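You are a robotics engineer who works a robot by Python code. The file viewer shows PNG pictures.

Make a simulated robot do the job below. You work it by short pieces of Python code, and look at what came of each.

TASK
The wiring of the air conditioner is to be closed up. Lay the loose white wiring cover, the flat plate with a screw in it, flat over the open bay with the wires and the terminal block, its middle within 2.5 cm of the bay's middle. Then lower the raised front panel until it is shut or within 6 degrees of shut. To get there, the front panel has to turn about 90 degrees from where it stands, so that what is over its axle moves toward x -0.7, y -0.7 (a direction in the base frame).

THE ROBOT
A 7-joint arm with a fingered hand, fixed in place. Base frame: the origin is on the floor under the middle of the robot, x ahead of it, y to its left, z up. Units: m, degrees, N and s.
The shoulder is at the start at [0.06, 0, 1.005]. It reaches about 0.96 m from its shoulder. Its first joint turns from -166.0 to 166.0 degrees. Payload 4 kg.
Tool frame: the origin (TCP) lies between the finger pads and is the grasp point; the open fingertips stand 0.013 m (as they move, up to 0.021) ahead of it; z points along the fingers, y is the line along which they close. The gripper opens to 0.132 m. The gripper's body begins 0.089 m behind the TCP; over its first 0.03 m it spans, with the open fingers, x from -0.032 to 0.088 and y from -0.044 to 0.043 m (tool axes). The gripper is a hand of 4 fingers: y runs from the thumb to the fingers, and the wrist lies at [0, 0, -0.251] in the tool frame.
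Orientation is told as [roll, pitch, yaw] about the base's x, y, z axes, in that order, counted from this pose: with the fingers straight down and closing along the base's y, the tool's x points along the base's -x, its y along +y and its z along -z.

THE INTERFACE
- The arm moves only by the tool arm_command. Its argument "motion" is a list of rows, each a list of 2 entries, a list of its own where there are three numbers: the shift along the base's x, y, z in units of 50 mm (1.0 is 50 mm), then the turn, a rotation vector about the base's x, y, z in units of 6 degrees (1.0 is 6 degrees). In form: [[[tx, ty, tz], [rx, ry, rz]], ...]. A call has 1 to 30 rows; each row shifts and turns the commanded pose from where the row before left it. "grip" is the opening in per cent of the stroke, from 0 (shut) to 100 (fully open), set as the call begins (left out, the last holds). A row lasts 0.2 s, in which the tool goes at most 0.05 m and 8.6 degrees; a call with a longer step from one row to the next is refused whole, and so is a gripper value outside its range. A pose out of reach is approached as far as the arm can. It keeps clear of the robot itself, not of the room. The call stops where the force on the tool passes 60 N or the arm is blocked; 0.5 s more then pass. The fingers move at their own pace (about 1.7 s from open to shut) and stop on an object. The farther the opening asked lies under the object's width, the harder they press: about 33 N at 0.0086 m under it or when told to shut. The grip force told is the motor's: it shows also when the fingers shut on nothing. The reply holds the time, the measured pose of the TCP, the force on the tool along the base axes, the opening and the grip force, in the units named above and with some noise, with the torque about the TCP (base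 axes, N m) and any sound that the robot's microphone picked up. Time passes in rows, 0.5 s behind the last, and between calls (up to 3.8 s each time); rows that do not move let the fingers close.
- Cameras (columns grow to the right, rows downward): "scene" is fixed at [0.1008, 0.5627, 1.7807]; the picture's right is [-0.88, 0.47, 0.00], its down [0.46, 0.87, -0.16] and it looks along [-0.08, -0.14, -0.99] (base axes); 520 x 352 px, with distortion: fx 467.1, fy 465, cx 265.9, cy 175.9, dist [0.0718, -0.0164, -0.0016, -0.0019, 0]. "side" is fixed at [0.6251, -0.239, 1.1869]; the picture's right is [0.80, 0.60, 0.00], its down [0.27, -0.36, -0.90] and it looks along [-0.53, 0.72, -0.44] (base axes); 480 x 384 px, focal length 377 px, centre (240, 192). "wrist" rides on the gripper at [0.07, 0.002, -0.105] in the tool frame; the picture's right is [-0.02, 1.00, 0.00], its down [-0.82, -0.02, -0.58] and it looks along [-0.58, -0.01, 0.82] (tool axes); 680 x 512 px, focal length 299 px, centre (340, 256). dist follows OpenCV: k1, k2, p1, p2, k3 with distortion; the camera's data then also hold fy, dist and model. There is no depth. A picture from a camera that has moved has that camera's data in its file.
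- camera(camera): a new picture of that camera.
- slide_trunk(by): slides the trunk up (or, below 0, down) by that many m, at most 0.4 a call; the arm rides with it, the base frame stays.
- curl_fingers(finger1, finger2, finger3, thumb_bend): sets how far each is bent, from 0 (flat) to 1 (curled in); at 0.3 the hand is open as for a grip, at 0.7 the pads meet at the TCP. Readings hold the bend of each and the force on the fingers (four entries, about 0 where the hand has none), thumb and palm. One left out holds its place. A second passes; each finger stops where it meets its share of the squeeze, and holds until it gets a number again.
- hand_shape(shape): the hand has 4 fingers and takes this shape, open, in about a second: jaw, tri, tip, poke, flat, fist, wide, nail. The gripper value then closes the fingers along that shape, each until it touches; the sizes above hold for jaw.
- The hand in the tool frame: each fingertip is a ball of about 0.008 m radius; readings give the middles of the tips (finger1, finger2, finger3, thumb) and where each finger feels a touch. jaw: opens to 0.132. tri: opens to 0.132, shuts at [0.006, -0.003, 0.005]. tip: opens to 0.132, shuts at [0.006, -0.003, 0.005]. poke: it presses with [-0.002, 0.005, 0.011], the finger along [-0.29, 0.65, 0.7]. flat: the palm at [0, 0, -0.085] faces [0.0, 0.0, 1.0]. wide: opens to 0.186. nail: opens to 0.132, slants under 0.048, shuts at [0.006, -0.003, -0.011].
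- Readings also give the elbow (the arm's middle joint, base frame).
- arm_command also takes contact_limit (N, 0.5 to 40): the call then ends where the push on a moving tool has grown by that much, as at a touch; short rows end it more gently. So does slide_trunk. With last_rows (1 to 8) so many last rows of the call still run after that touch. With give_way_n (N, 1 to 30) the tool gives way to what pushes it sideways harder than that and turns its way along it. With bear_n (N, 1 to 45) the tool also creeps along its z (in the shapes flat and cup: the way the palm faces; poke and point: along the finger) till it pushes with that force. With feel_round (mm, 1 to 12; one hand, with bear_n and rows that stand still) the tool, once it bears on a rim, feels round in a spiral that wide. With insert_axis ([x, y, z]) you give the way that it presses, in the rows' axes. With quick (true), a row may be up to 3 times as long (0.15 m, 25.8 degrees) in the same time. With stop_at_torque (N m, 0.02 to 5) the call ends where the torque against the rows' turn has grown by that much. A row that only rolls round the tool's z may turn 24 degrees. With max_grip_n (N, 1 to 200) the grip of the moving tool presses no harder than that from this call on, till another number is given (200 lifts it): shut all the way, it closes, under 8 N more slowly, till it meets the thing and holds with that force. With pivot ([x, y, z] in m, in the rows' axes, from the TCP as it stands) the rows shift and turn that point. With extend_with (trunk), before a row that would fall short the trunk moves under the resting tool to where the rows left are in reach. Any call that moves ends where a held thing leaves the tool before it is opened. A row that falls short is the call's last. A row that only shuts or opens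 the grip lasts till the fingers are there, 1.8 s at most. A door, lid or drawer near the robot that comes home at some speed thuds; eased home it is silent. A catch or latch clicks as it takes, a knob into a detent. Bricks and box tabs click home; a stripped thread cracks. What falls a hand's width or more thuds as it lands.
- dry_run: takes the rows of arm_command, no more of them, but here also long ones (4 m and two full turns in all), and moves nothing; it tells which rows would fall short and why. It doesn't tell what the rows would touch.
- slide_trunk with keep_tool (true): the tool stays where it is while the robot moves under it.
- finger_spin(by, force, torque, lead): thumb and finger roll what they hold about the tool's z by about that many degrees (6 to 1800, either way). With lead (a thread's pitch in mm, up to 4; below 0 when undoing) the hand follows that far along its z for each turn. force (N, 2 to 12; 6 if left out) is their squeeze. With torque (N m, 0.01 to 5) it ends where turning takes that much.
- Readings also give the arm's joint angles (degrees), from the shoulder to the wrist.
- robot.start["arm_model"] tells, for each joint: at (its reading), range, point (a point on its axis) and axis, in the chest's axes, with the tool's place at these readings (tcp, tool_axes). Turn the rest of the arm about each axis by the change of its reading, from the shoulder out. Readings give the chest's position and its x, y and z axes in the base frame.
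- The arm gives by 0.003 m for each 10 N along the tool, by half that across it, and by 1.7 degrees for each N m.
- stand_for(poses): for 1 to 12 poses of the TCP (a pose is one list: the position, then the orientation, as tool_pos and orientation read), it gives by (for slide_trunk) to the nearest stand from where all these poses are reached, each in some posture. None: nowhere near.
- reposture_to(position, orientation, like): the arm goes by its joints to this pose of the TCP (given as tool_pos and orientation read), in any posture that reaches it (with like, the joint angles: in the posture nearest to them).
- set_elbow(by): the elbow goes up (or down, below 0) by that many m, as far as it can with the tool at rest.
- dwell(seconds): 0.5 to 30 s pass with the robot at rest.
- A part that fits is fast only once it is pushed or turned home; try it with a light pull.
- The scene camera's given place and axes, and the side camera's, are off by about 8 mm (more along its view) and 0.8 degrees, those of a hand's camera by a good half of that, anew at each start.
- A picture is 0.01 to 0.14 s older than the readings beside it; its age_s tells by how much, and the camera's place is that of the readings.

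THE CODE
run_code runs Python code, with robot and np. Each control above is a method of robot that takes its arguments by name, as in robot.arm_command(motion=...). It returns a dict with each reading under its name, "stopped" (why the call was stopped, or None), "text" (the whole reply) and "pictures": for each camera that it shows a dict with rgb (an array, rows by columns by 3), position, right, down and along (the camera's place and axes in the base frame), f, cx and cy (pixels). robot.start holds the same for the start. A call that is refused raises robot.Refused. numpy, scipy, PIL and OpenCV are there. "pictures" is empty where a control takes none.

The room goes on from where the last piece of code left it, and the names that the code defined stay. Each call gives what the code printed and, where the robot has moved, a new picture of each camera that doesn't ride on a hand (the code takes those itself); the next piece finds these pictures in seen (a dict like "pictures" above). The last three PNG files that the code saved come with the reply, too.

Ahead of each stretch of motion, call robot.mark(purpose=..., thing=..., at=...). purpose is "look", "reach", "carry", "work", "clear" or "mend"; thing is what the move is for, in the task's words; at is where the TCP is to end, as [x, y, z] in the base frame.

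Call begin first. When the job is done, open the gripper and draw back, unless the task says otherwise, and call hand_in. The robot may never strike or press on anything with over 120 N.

Request:
begin()

```text
The code runs in /workdir/runs/start0.
time_s: 0.0
tool_pos: [-0.0573, 0.3928, 1.0816]
orientation: [0.1, 0.1, 0.0]
wrist_force: [0.1, 0.0, 0.2]
torque: [-0.01, 0.0, 0.01]
width: 0.1319
gripper_force: 0.1
shape: jaw
bend: [0.3, 0.3, 0.3, 0.3]
finger forces: [0.0, 0.0, 0.0, 0.1, 0.1, 0.1]
fingertips: [[0.0182, 0.0738, 0.0054], [-0.0174, 0.0734, 0.0044], [-0.0179, -0.0746, 0.0057], [0.0181, -0.0743, 0.005]]
joint angles: [-96.5, 6.7, 11.1, 95.8, -1.3, 77.7, 17.7]
elbow: [0.0443, 0.0789, 1.3681]
trunk travel left (down, up): [-0.45, 0.14]
chest position: [-0.0003, 0.0006, 1.0054]
chest axes: [[1.0, 0.0004, -0.0001], [-0.0004, 1.0, -0.0001], [0.0001, 0.0001, 1.0]]
at 0 s; pictures: scene, side
```

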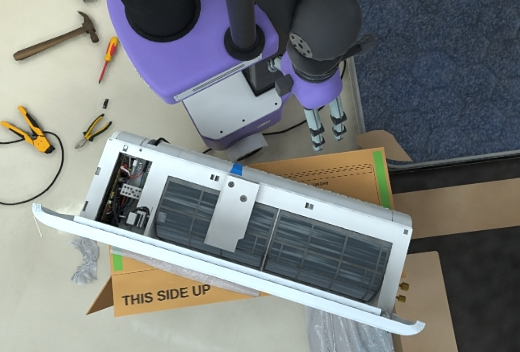

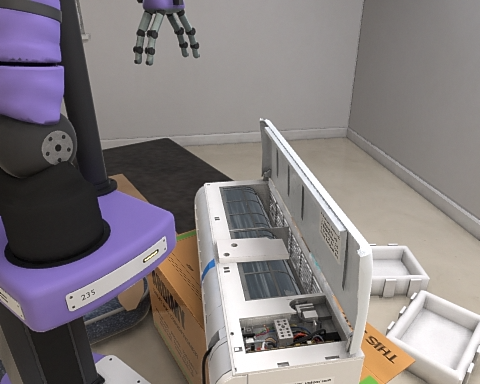

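```python
from PIL import Image
import cv2, json
print(robot.start.keys())
for k,v in robot.start.items():
    if k not in ('pictures','text'): print(k, v)
for n,p in robot.start['pictures'].items():
    print(n,{k:v for k,v in p.items() if k!='rgb'})
def up(rgb,name,s=3,box=None):
    im=Image.fromarray(rgb)
    if box: im=im.crop(box)
    im=im.resize((int(im.width*s),int(im.height*s)),Image.LANCZOS); im.save(name)
P0=robot.start['pictures']
up(P0['scene']['rgb'],'scene.png',3)
up(P0['side']['rgb'],'side.png',3)
w=robot.camera(camera='wrist')
print(w.keys())
pw=w['pictures']['wrist']
print({k:v for k,v in pw.items() if k!='rgb'})
up(pw['rgb'],'wrist.png',2)
```

```text
dict_keys(['stopped', 'text', 'time_s', 'tool_pos', 'orientation', 'wrist_force', 'torque', 'width', 'gripper_force', 'shape', 'bend', 'finger forces', 'fingertips', 'joint angles', 'elbow', 'trunk travel left (down, up)', 'chest position', 'chest axes', 'pictures', 'arm_model'])
stopped None
time_s 0.0
tool_pos [-0.0573, 0.3928, 1.0816]
orientation [0.1, 0.1, 0.0]
wrist_force [0.1, 0.0, 0.2]
torque [-0.01, 0.0, 0.01]
width 0.1319
gripper_force 0.1
shape jaw
bend [0.3, 0.3, 0.3, 0.3]
finger forces [0.0, 0.0, 0.0, 0.1, 0.1, 0.1]
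fingertips [[0.0182, 0.0738, 0.0054], [-0.0174, 0.0734, 0.0044], [-0.0179, -0.0746, 0.0057], [0.0181, -0.0743, 0.005]]
joint angles [-96.5, 6.7, 11.1, 95.8, -1.3, 77.7, 17.7]
elbow [0.0443, 0.0789, 1.3681]
trunk travel left (down, up) [-0.45, 0.14]
chest position [-0.0003, 0.0006, 1.0054]
chest axes [[1.0, 0.0004, -0.0001], [-0.0004, 1.0, -0.0001], [0.0001, 0.0001, 1.0]]
arm_model {'at': [-96.5, 6.66, 11.05, 95.76, -1.31, 77.7, 17.73], 'range': [[-164.0, 164.0], [-84.0, 118.0], [-147.0, 147.0], [2.0, 147.0], [-164.0, 164.0], [-115.0, 115.0], [-172.0, 172.0]], 'point': [[0.06, -0.0001, -0.1654], [0.0599, -0.0001, 0.0002], [0.0585, 0.0127, 0.1103], [0.0438, 0.078, 0.363], [0.0107, 0.1842, 0.3772], [-0.0563, 0.3933, 0.3293], [-0.0563, 0.3933, 0.2593]], 'axis': [[0.0001, 0.0001, -1.0], [-0.9936, -0.1131, -0.0001], [-0.0132, 0.1152, 0.9933], [-0.9536, -0.3003, 0.0222], [-0.2979, 0.9305, -0.2129], [-0.9524, -0.305, -0.0001], [0.0001, 0.0001, -1.0]], 'slides': [False, False, False, False, False, False, False], 'tcp': [-0.0563, 0.3933, 0.078], 'tool_axes': [[-1.0, -0.0004, -0.0001], [-0.0004, 1.0, 0.0001], [0.0001, 0.0001, -1.0]]}
scene {'position': array([0.1008, 0.5627, 1.7807]), 'right': array([-0.8834,  0.4687,  0.    ]), 'down': array([ 0.4625,  0.8717, -0.1617]), 'along': array([-0.0758, -0.1428, -0.9868]), 'f': 467.1, 'cx': 265.9, 'cy': 175.9, 'fy': 465.0, 'dist': array([ 0.0718, -0.0164, -0.0016, -0.0019,  0.    ]), 'model': 'radial', 'age_s': 0.062}
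wrist {'position': array([-0.1258,  0.395 ,  1.1885]), 'right': array([2.550e-02, 9.997e-01, 7.000e-04]), 'down': array([ 0.8161, -0.0213,  0.5775]), 'along': array([ 0.5773, -0.0141, -0.8164]), 'f': 299.0, 'cx': 340.0, 'cy': 256.0, 'age_s': 0.043}
side {'position': array([ 0.6251, -0.239 ,  1.1869]), 'right': array([0.8027, 0.5963, 0.    ]), 'down': array([ 0.2652, -0.357 , -0.8956]), 'along': array([-0.5341,  0.719 , -0.4448]), 'f': 376.9, 'cx': 240.0, 'cy': 192.0, 'age_s': 0.088}
dict_keys(['stopped', 'text', 'taken', 'pictures'])
{'position': array([-0.1258,  0.395 ,  1.1885]), 'right': array([2.550e-02, 9.997e-01, 7.000e-04]), 'down': array([ 0.8161, -0.0213,  0.5775]), 'along': array([ 0.5773, -0.0141, -0.8164]), 'f': 299.0, 'cx': 340.0, 'cy': 256.0, 'age_s': 0.043}
at 0 s; pictures: scene.png, side.png, wrist.png
```

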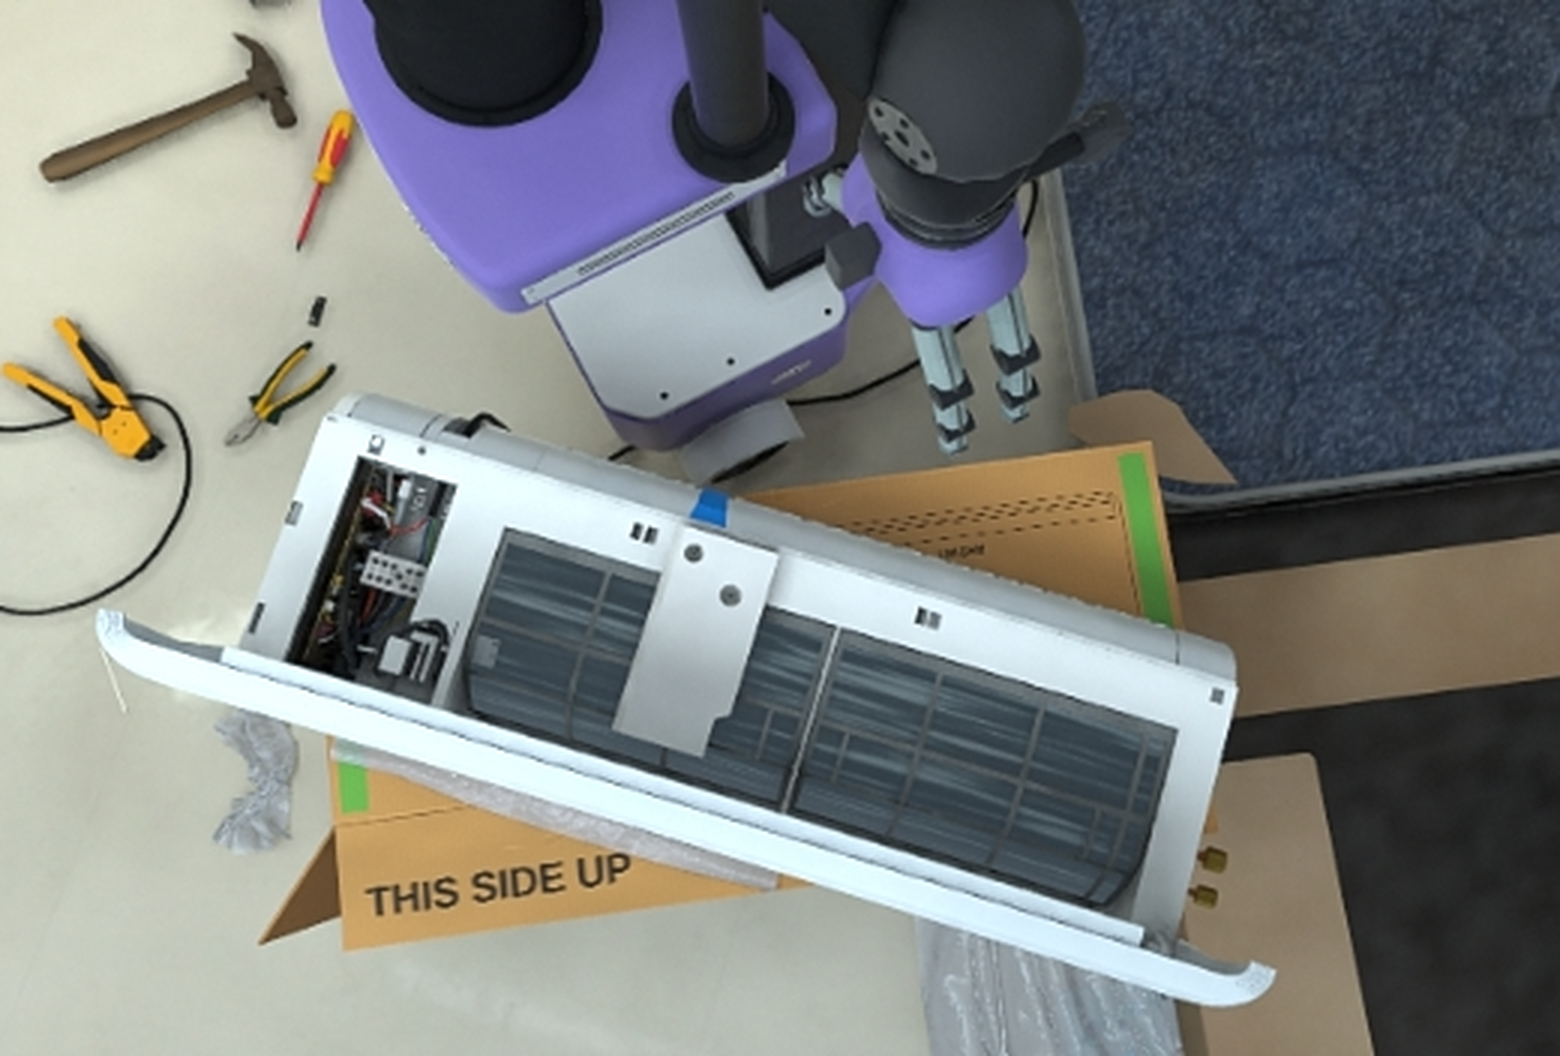

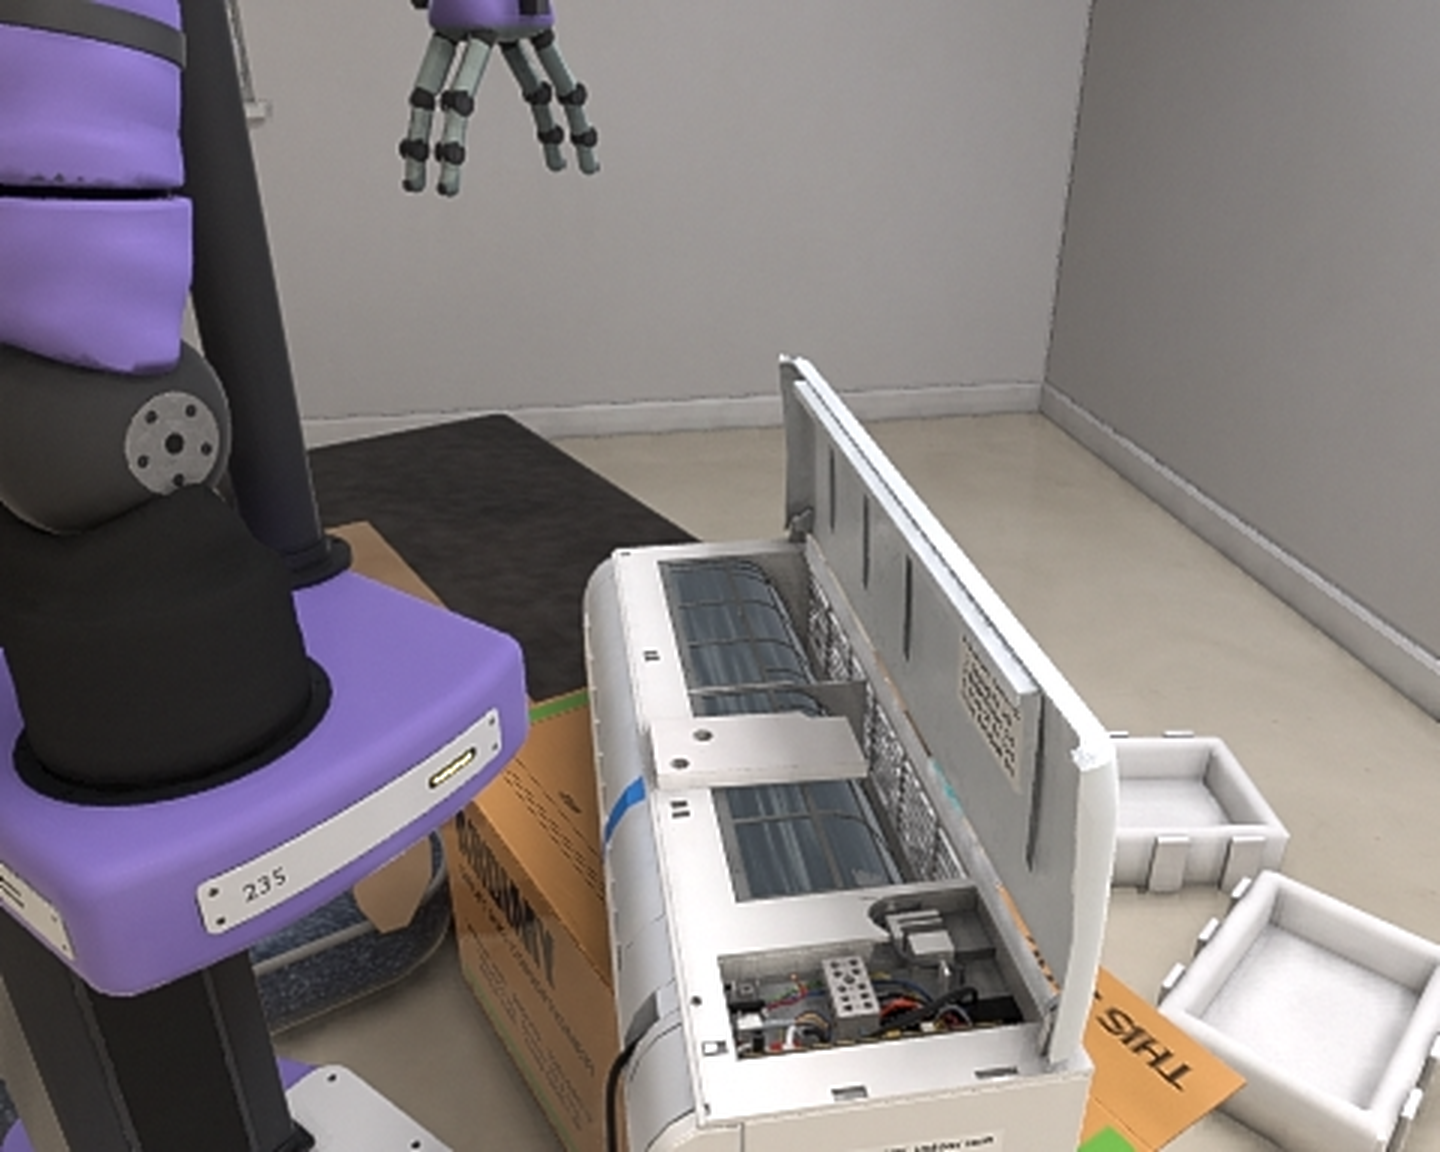

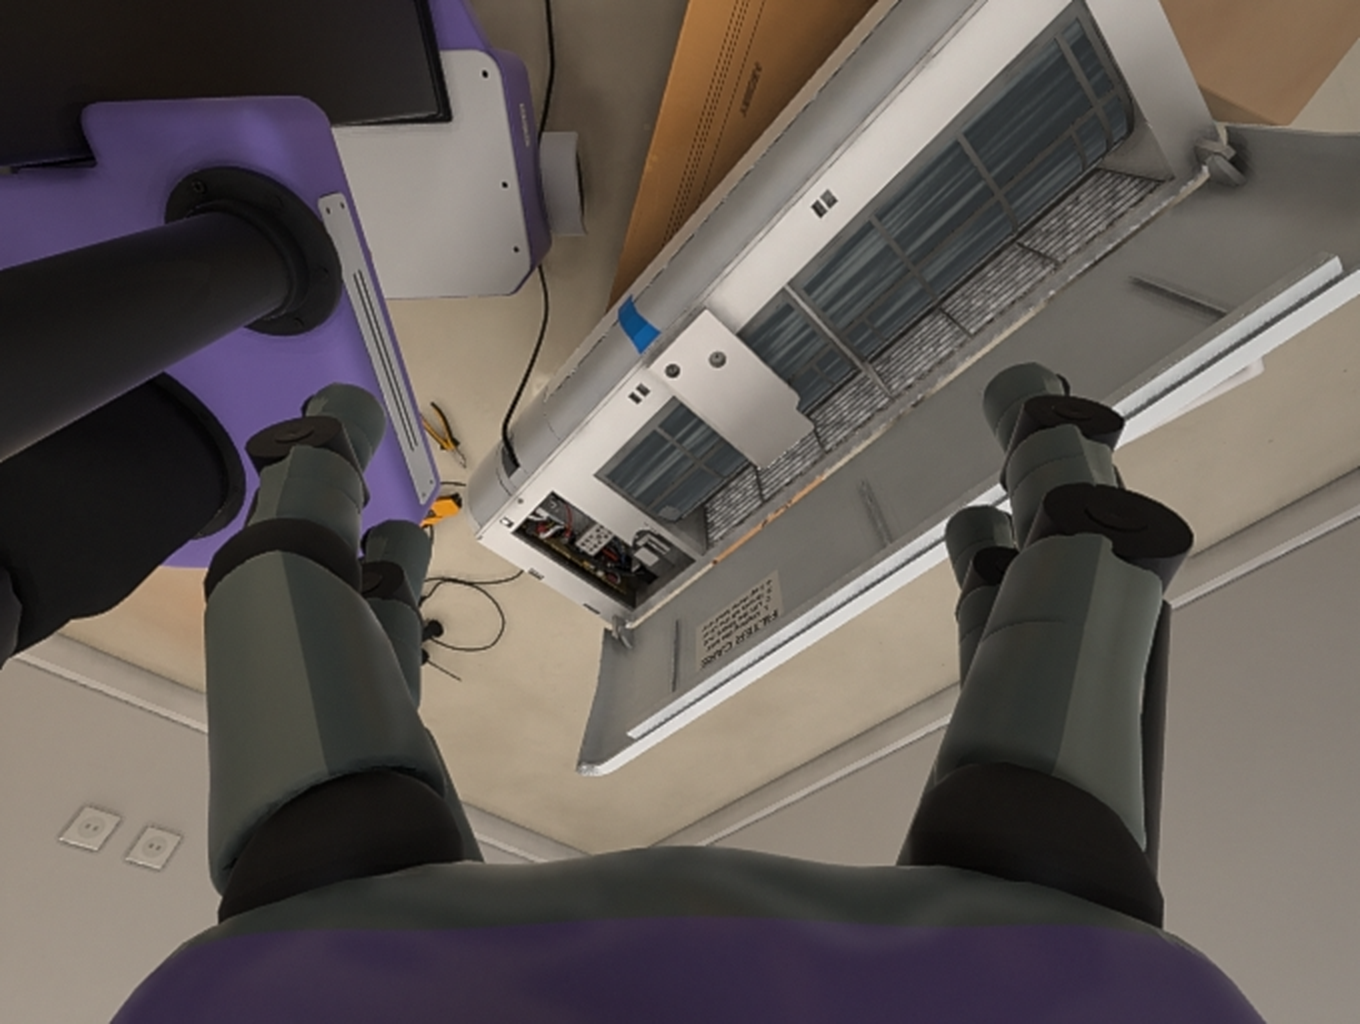

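```python
from PIL import ImageDraw
W0=pw
def avg(cam,n=6):
    ps=[robot.camera(camera=cam)['pictures'][cam] for i in range(n)]
    p=dict(ps[-1]); p['rgb']=np.mean([q['rgb'].astype(float) for q in ps],0).round().astype(np.uint8); return p
S0=avg('scene'); D0=avg('side'); W0=avg('wrist')
def zoom(p,name,box,s=8,grid=10,pts=None):
    im=Image.fromarray(p['rgb']).crop(box)
    im=im.resize((int(im.width*s),int(im.height*s)),Image.BICUBIC)
    d=ImageDraw.Draw(im)
    for x in range((box[0]//grid+1)*grid,box[2],grid):
        X=(x-box[0]+0.5)*s; d.line([(X,0),(X,8)],fill=(255,0,0)); d.text((X+2,8),str(x),fill=(255,0,0))
    for y in range((box[1]//grid+1)*grid,box[3],grid):
        Y=(y-box[1]+0.5)*s; d.line([(0,Y),(8,Y)],fill=(255,0,0)); d.text((10,Y-4),str(y),fill=(255,0,0))
    if pts is not None:
        for q in pts:
            X=(q[0]-box[0]+0.5)*s; Y=(q[1]-box[1]+0.5)*s
            d.ellipse([X-3,Y-3,X+3,Y+3],outline=(255,0,0))
    im.save(name)
zoom(S0,'a.png',(70,120,280,270),7)
zoom(D0,'b.png',(190,220,380,384),7)
zoom(W0,'c.png',(230,130,430,330),6)
```

```text
at 0 s; pictures: a.png, b.png, c.png
```

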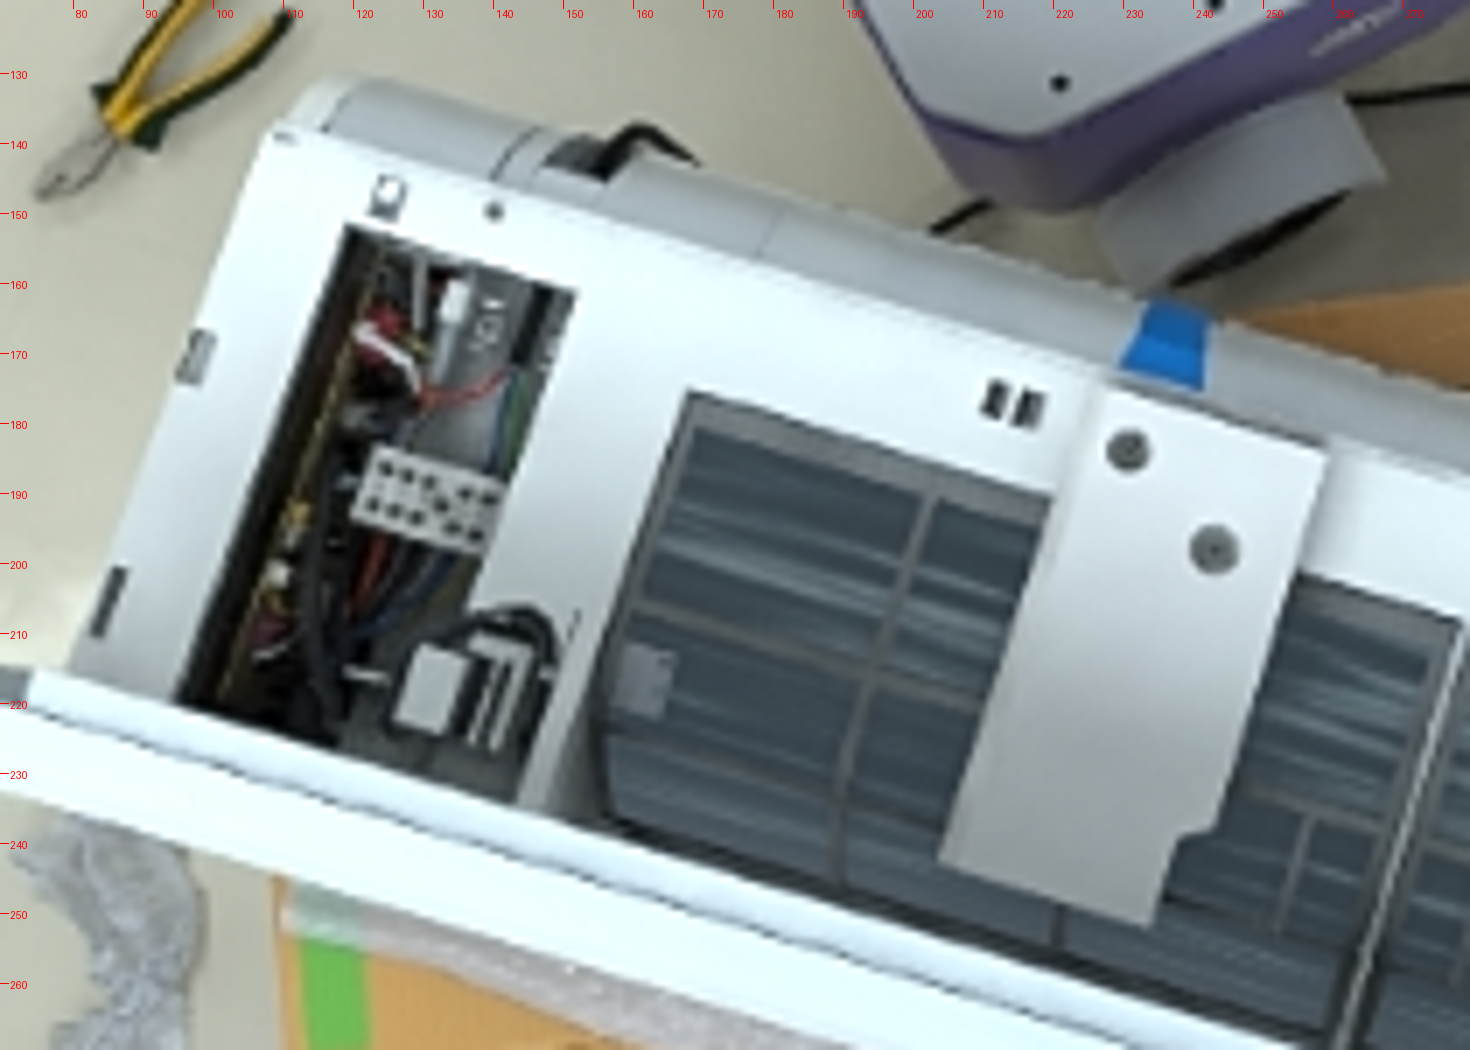

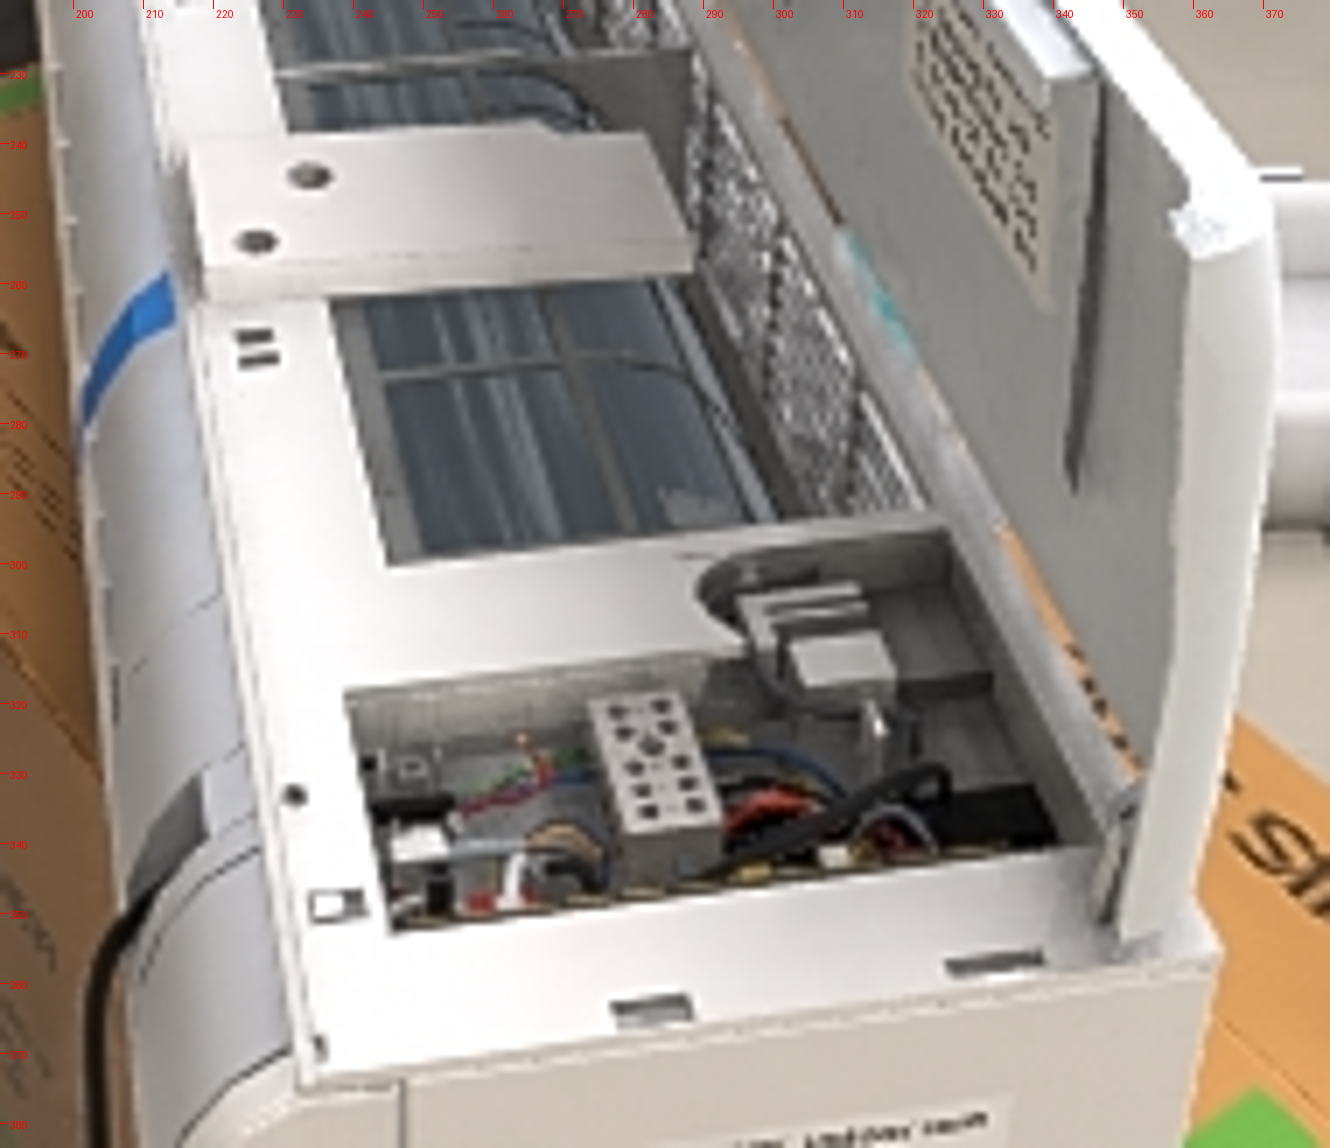

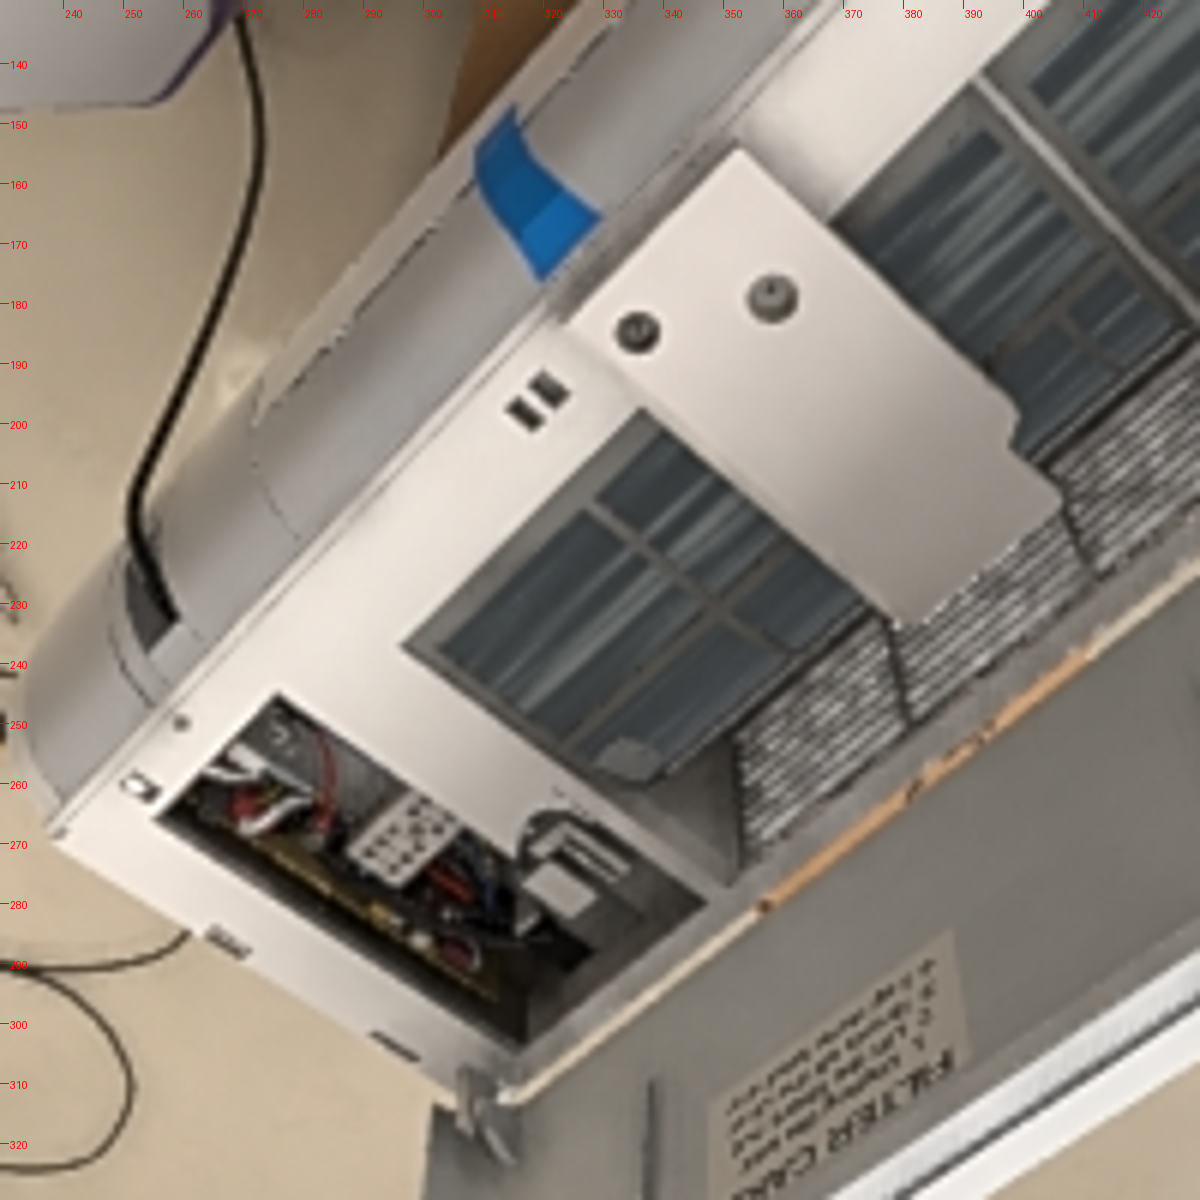

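```python
from scipy.optimize import least_squares
from scipy.spatial.transform import Rotation as Rot
def camR(p): return np.array([p['right'],p['down'],p['along']],float)
def proj(p,X,d=None):
    R=camR(p); c=np.array(p['position'],float)
    if d is not None:
        R=R@Rot.from_rotvec(d[3:]).as_matrix().T; c=c+d[:3]
    q=(np.atleast_2d(X)-c)@R.T
    x=q[:,0]/q[:,2]; y=q[:,1]/q[:,2]
    if 'dist' in p and p['dist'] is not None:
        k1,k2,p1,p2,k3=p['dist']; r2=x*x+y*y; g=1+k1*r2+k2*r2**2+k3*r2**3
        x,y=x*g+2*p1*x*y+p2*(r2+2*x*x), y*g+p1*(r2+2*y*y)+2*p2*x*y
    return np.c_[p['f']*x+p['cx'],p.get('fy',p['f'])*y+p['cy']]
def Z(box,s): return lambda X,Y:(box[0]+X/s-0.5,box[1]+Y/s-0.5)
a=Z((70,120),7); b=Z((190,220),7); c=Z((230,130),6)
a3=Z((0,0),3); c2=Z((0,0),2)
obs={
's1':{'S':a(1128,450),'D':b(257,241),'W':c(638,332)},
's2':{'S':a(1214,549),'D':b(310,175),'W':c(772,298)},
'cNR':{'S':a(1326,457),'D':b(189,142),'W':c(738,148)},
'cNL':{'D':b(205,270),'W':c(565,325)},
'cFL':{'S':a(939,860),'D':b(695,238),'W':c(905,632)},
'cFR':{'S':a(1151,927),'D':b(645,132),'W':c(1064,497)},
'bNL':{'S':a(346,223),'D':b(391,934),'W':c(156,819)},
'bNR':{'S':a(578,290),'D':b(343,689),'W':c(277,692)},
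'bFL':{'D':b(1098,843),'W':c(527,1048)},
'bFR':{'D':b(947,530),'W':c(708,903)},
'fNL':{'S':a(689,388),'D':b(388,567),'W':c(401,646)},
'hole':{'S':a(494,210),'D':b(294,795),'W':c(181,722)},
'slot1':{'S':a(196,357),'D':b(652,1009),'W':c(228,942)},
'slot2':{'S':a(108,601),'D':b(994,963),'W':c(396,1046)},
'clip1':{'S':a(995,399),'D':b(258,359),'W':c(525,413)},
'clip2':{'S':a(1027,409),'D':b(254,336),'W':c(549,390)},
'clip3':{'S':a3(928,617),'D':a3(652,656),'W':c2(824,204)},
'fNR':{'S':a3(1176,729),'D':a3(659,562)},
'sqR':{'S':a3(1217,695),'D':a3(626,554)},
'ribL':{'S':a3(224,650),'D':a3(1022,696),'W':c2(628,735)},
'ribR':{'S':a3(1144,929),'D':a3(795,383),'W':c2(1337,257)},
'tipL':{'S':a3(108,615),'D':a3(1080,752),'W':c2(583,768)},
'tipR':{'S':a3(1268,968),'D':a3(785,357)},
'term':{'S':a(440,504),'D':b(651,745),'W':c(412,831)},
}
cams={'S':S0,'D':D0,'W':W0}
def BA(obs,cams,sig,groups=None,verbose=True):
    names=list(obs); cn=list(cams)
    def res(v):
        D={k:v[6*i:6*i+6] for i,k in enumerate(cn)}; X=v[6*len(cn):].reshape(-1,3); r=[]
        for n,x in zip(names,X):
            for k,uv in obs[n].items(): r+=list((proj(cams[k],x,D[k])[0]-uv)/0.6)
        for k in cn: r+=list(D[k][:3]/sig[k][0])+list(D[k][3:]/np.radians(sig[k][1]))
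        return np.array(r)
    v0=np.r_[np.zeros(6*len(cn)),np.tile([0.2,0.3,0.7],len(names))]
    s=least_squares(res,v0,loss='soft_l1')
    v=s.x; D={k:v[6*i:6*i+6] for i,k in enumerate(cn)}; X=dict(zip(names,v[6*len(cn):].reshape(-1,3)))
    if verbose:
        for k in cn: print(k,D[k][:3].round(4),np.degrees(D[k][3:]).round(2))
        for n in names: print(n,X[n].round(4),{k:(proj(cams[k],X[n],D[k])[0]-uv).round(1).tolist() for k,uv in obs[n].items()})
    return X,D
X,Dl=BA(obs,cams,{'S':(0.006,0.5),'D':(0.006,0.5),'W':(0.003,0.3)})
```

```text
S [ 0.008   0.0067 -0.0024] [ 0.19 -0.33  0.09]
D [-0.0018 -0.0011 -0.0072] [-0.12  0.1   0.15]
W [-0.0008 -0.0009  0.0021] [-0.02 -0.38 -0.01]
s1 [0.114  0.3795 0.6025] {'S': [0.1, 0.0], 'D': [0.0, 0.0], 'W': [-0.1, 0.1]}
s2 [0.1032 0.4258 0.6019] {'S': [0.1, -0.1], 'D': [0.1, 0.0], 'W': [0.1, 0.0]}
cNR [0.052  0.4145 0.6027] {'S': [-0.1, -0.2], 'D': [0.0, 0.1], 'W': [0.2, -0.0]}
cNL [0.1104 0.3545 0.6029] {'D': [0.2, -0.0], 'W': [-0.1, -0.1]}
cFL [0.2409 0.4792 0.5997] {'S': [0.2, -0.1], 'D': [-0.4, 0.3], 'W': [0.3, 0.6]}
cFR [0.1857 0.5354 0.5952] {'S': [0.0, -0.0], 'D': [-0.4, 0.2], 'W': [0.3, 0.3]}
bNL [0.3295 0.1679 0.5899] {'S': [0.1, 0.1], 'D': [0.1, -0.0], 'W': [-0.3, -0.1]}
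bNR [0.266  0.2299 0.5912] {'S': [-0.2, 0.1], 'D': [-0.1, -0.0], 'W': [0.1, -0.1]}
bFL [0.4697 0.3145 0.5868] {'D': [0.3, -0.2], 'W': [-0.3, -0.4]}
bFR [0.3812 0.4012 0.5912] {'D': [-0.1, 0.0], 'W': [0.1, 0.1]}
fNL [0.246  0.2814 0.5902] {'S': [-0.1, -0.1], 'D': [0.2, -0.1], 'W': [-0.1, -0.2]}
hole [0.2796 0.1888 0.5915] {'S': [-0.0, 0.1], 'D': [-0.1, 0.0], 'W': [0.0, 0.0]}
slot1 [0.3985 0.1882 0.5911] {'S': [-0.0, 0.0], 'D': [-0.1, 0.0], 'W': [0.1, 0.1]}
slot2 [0.464  0.2552 0.5908] {'S': [-0.2, 0.1], 'D': [-0.1, -0.0], 'W': [0.0, -0.1]}
clip1 [0.1484 0.3375 0.591 ] {'S': [0.1, -0.2], 'D': [0.2, 0.0], 'W': [-0.0, 0.0]}
clip2 [0.1395 0.3465 0.5913] {'S': [0.2, -0.1], 'D': [0.3, 0.0], 'W': [-0.1, 0.0]}
clip3 [-0.0358  0.5204  0.5914] {'S': [-0.0, 0.3], 'D': [0.0, -0.2], 'W': [-0.2, -0.1]}
fNR [-0.1741  0.6987  0.5895] {'S': [0.0, -0.0], 'D': [0.0, 0.0]}
sqR [-0.2183  0.6898  0.5911] {'S': [0.0, -0.1], 'D': [0.1, 0.0]}
ribL [0.4241 0.3246 0.8168] {'S': [-0.2, -0.2], 'D': [0.3, -0.3], 'W': [-0.0, -0.6]}
ribR [-0.0345  0.7764  0.8186] {'S': [-0.1, -0.0], 'D': [0.5, -0.3], 'W': [-0.0, -0.2]}
tipL [0.4774 0.2719 0.8275] {'S': [0.4, 0.5], 'D': [-0.2, 0.3], 'W': [-0.2, 2.3]}
tipR [-0.0916  0.8331  0.8249] {'S': [-0.1, 0.3], 'D': [-0.9, -0.0]}
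term [0.3464 0.2752 0.5803] {'S': [-0.2, -0.2], 'D': [-0.2, 0.0], 'W': [0.4, 0.0]}
at 0 s; pictures: none, as the robot has not moved
```

```python
d=X['fNL']-X['fNR']; ang=np.arctan2(d[1],d[0]); print(np.degrees(ang))
d=X['ribL']-X['ribR']; print(np.degrees(np.arctan2(d[1],d[0])))
U=np.array([np.cos(ang),np.sin(ang),0]); V=np.array([-np.sin(ang),np.cos(ang),0]); Zv=np.array([0,0,1.])
M=np.array([U,V,Zv])
def loc(x): return M@np.asarray(x,float)
def wor(l): return M.T@np.asarray(l,float)
for n in X: print(n,loc(X[n]).round(4))
def ortho(p,d,z,ur,vr,res=0.0005,name=None):
    us=np.arange(ur[0],ur[1],res); vs=np.arange(vr[1],vr[0],-res)
    uu,vv=np.meshgrid(us,vs); P=np.c_[uu.ravel(),vv.ravel(),np.full(uu.size,z)]@M
    q=proj(p,P,d).astype(np.float32)
    im=cv2.remap(p['rgb'],q[:,0].reshape(uu.shape),q[:,1].reshape(uu.shape),cv2.INTER_CUBIC)
    im=Image.fromarray(im); dr=ImageDraw.Draw(im)
    for u in np.arange(np.ceil(ur[0]/0.02)*0.02,ur[1],0.02):
        x=(u-ur[0])/res; dr.line([(x,0),(x,8)],fill=(255,0,0)); dr.text((x-8,10),'%.2f'%u,fill=(255,0,0))
    for v in np.arange(np.ceil(vr[0]/0.02)*0.02,vr[1],0.02):
        y=(vr[1]-v)/res; dr.line([(0,y),(8,y)],fill=(255,0,0)); dr.text((10,y-5),'%.2f'%v,fill=(255,0,0))
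    if name: im.save(name)
    return im
for k,n in zip('SDW','abc'): ortho(cams[k],Dl[k],0.591,(-0.35,0.2),(0.27,0.62),0.0004,n+'.png')
```

```text
-44.81129690565251
-44.5654457357227
s1 [-0.1866  0.3496  0.6025]
s2 [-0.2269  0.3748  0.6019]
cNR [-0.2553  0.3307  0.6027]
cNL [-0.1715  0.3292  0.6029]
cFL [-0.1669  0.5097  0.5997]
cFR [-0.2456  0.5107  0.5952]
bNL [0.1154 0.3513 0.5899]
bNR [0.0266 0.3506 0.5912]
bFL [0.1116 0.5542 0.5868]
bFR [-0.0123  0.5533  0.5912]
fNL [-0.0238  0.373   0.5902]
hole [0.0653 0.3309 0.5915]
slot1 [0.15   0.4144 0.5911]
slot2 [0.1493 0.5081 0.5908]
clip1 [-0.1326  0.344   0.591 ]
clip2 [-0.1452  0.3442  0.5913]
clip3 [-0.3921  0.344   0.5914]
fNR [-0.616   0.373   0.5895]
sqR [-0.641   0.3355  0.5911]
ribL [0.0721 0.5292 0.8168]
ribR [-0.5717  0.5265  0.8186]
tipL [0.1471 0.5294 0.8275]
tipR [-0.6522  0.5265  0.8249]
term [0.0518 0.4394 0.5803]
at 0 s; pictures: a.png, b.png, c.png
```

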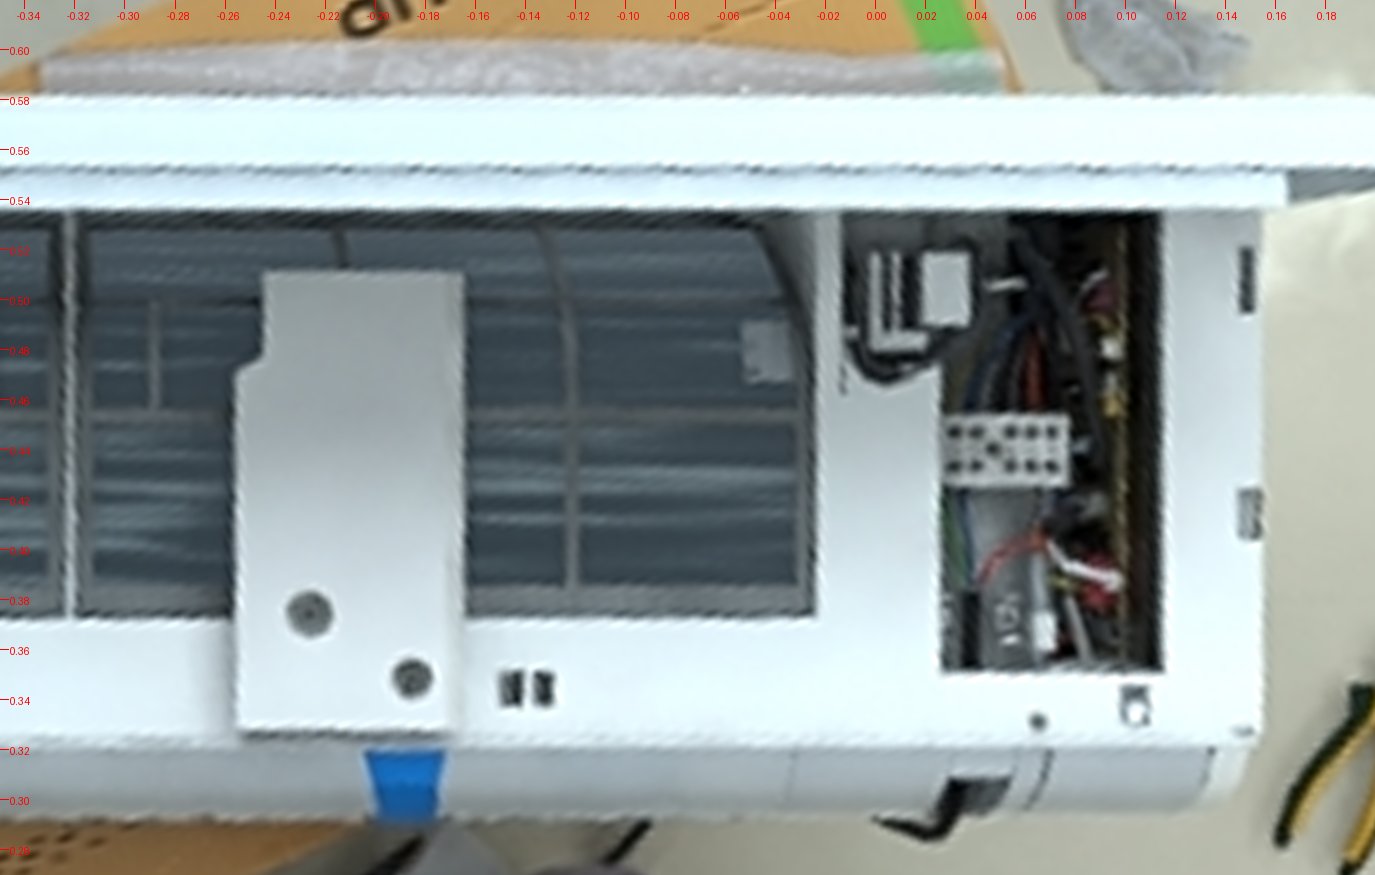

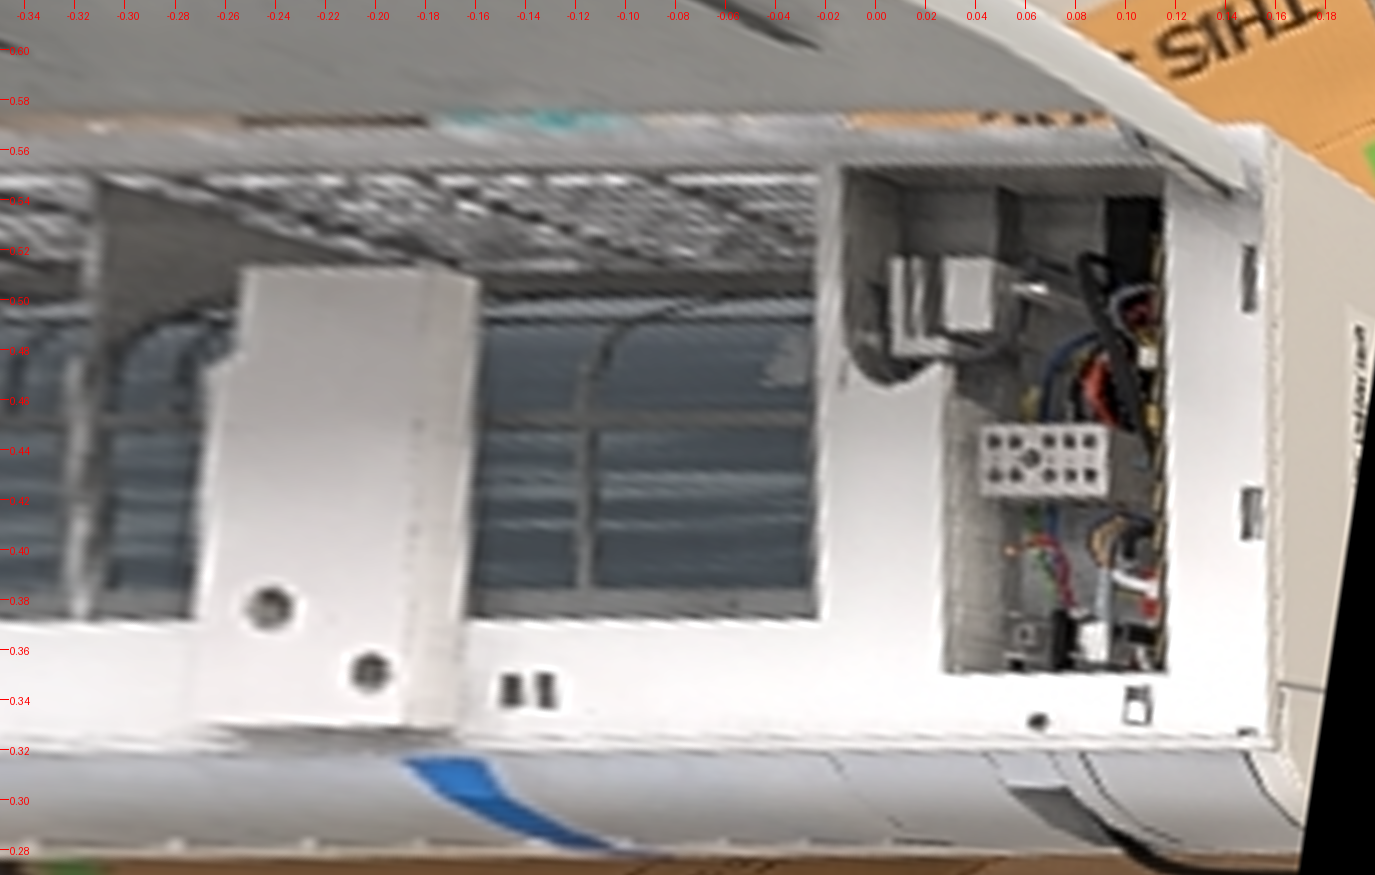

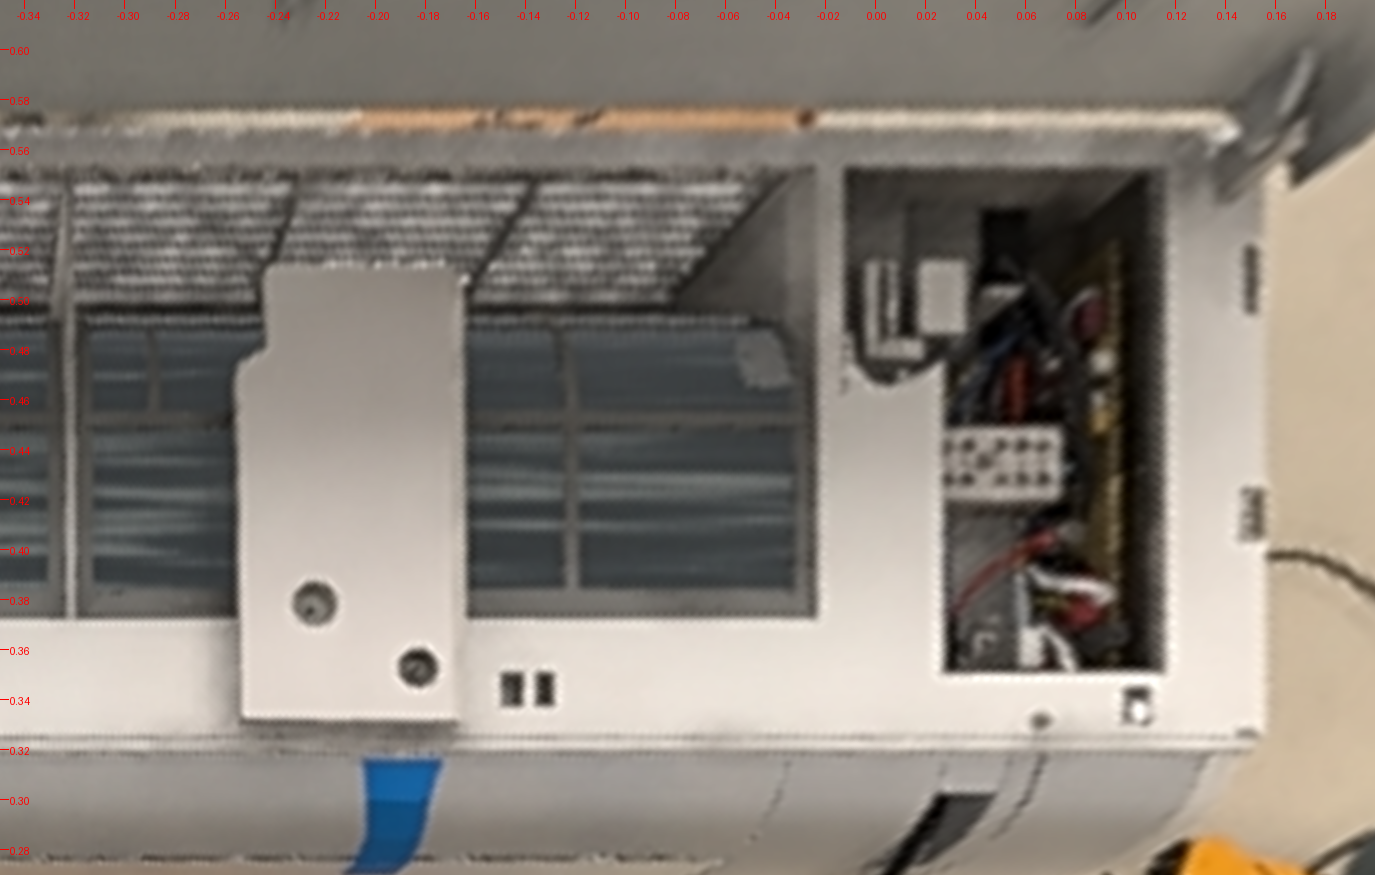

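```python
R0=np.diag([-1.,1,-1])
def o2R(o): return Rot.from_euler('xyz',o,degrees=True).as_matrix()@R0
def R2o(R): return Rot.from_matrix(R@R0.T).as_euler('xyz',degrees=True)
last=robot.start
def pose(r=None):
    r=r or last; return np.array(r['tool_pos'],float),o2R(r['orientation'])
def rows_from(poses,p,R):
    rows=[]
    for q,Q in poses:
        rows.append([((q-p)/0.05).tolist(),(np.degrees(Rot.from_matrix(Q@R.T).as_rotvec())/6).tolist()]); p,R=q,Q
    return rows
def ease(n):
    t=np.arange(1,n+1)/n; return 0.5-0.5*np.cos(np.pi*t)
def slerp(Ra,Rb,s): return Rot.from_rotvec(Rot.from_matrix(Rb@Ra.T).as_rotvec()*s).as_matrix()@Ra
def bez(P,s):
    P=[np.array(x,float) for x in P]
    while len(P)>1: P=[(1-s)*x+s*y for x,y in zip(P[:-1],P[1:])]
    return P[0]
def path(P,Ra,Rb,n):
    ss=np.linspace(0,1,400); pts=np.array([bez(P,s) for s in ss]); L=np.r_[0,np.cumsum(np.linalg.norm(np.diff(pts,axis=0),axis=1))]
    return [(bez(P,np.interp(e*L[-1],L,ss)),slerp(Ra,Rb,e)) for e in ease(n)]
def show(r):
    global last; last=r
    print('stopped',r['stopped'],'t',r['time_s'],'loc',loc(r['tool_pos']).round(4),'pos',r['tool_pos'],'ori',r['orientation'])
    print(' F',r['wrist_force'],'Floc',loc(r['wrist_force']).round(1),'T',r['torque'],'w',r['width'],'gf',r['gripper_force'],'ff',r['finger forces'])
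    print(' tips',r['fingertips'],'q',r['joint angles'],'elbow',r['elbow'])
YAW=np.degrees(ang)+90
Rg=o2R([0,0,YAW]); print(YAW,Rg.round(3))
p,R=pose()
pre=wor([-0.211,0.417,0.73])
ps=path([p,wor([-0.23,0.385,0.93]),pre],R,Rg,15)
rows=rows_from(ps,p,R)
print(max(np.linalg.norm(r[0]) for r in rows),max(np.linalg.norm(r[1]) for r in rows))
more=[(wor([-0.211,0.417,0.61]),Rg),(wor([-0.211,0.417,0.66]),Rg),(wor([0.071,0.44,0.66]),Rg),(wor([0.071,0.44,0.61]),Rg)]
print(robot.dry_run(motion=rows_from(ps+more,p,R))['text'])
```

```text
45.18870309434749 [[-0.705 -0.709  0.   ]
 [-0.709  0.705  0.   ]
 [ 0.     0.    -1.   ]]
0.8702703032975017 0.7872561221854935
every row is in reach
fingertips at the last pose, as now bent (base frame): [[0.296, 0.302, 0.606], [0.322, 0.328, 0.606], [0.427, 0.223, 0.606], [0.401, 0.198, 0.606]]
at 0 s; pictures: scene, side
```

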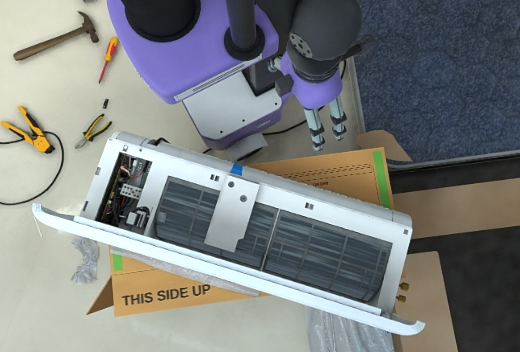

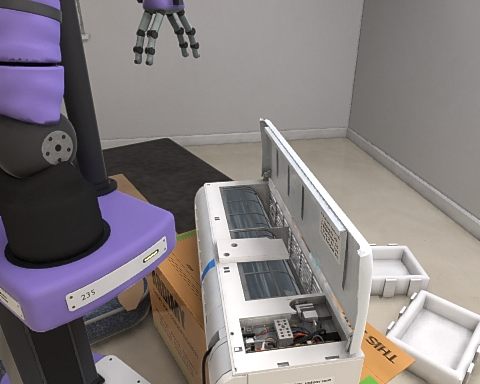

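```python
robot.mark(purpose='reach',thing='white wiring cover',at=wor([-0.211,0.417,0.612]).round(4).tolist())
r=robot.arm_command(motion=rows,grip=83); show(r)
cmd=(pre.copy(),Rg.copy())
W1=avg('wrist'); up(W1['rgb'],'wrist.png',2)
```

```text
stopped None t 3.4 loc [-0.2117  0.4183  0.7306] pos [0.1446, 0.446, 0.7306] ori [0.0, 0.1, 44.9]
 F [-0.7, 0.2, -0.7] Floc [-0.6 -0.4 -0.7] T [-0.02, -0.05, 0.03] w 0.107 gf 0.0 ff [0.0, 0.0, 0.1, 0.1, 0.0, 0.1]
 tips [[0.0181, 0.0626, 0.0054], [-0.0177, 0.0634, 0.0047], [-0.0184, -0.0629, 0.0055], [0.0186, -0.0631, 0.0055]] q [-73.2, 41.0, 7.6, 112.2, -10.8, 27.5, -46.3] elbow [0.1308, 0.2614, 1.2588]
at 3 s; pictures: scene, side, wrist.png
```

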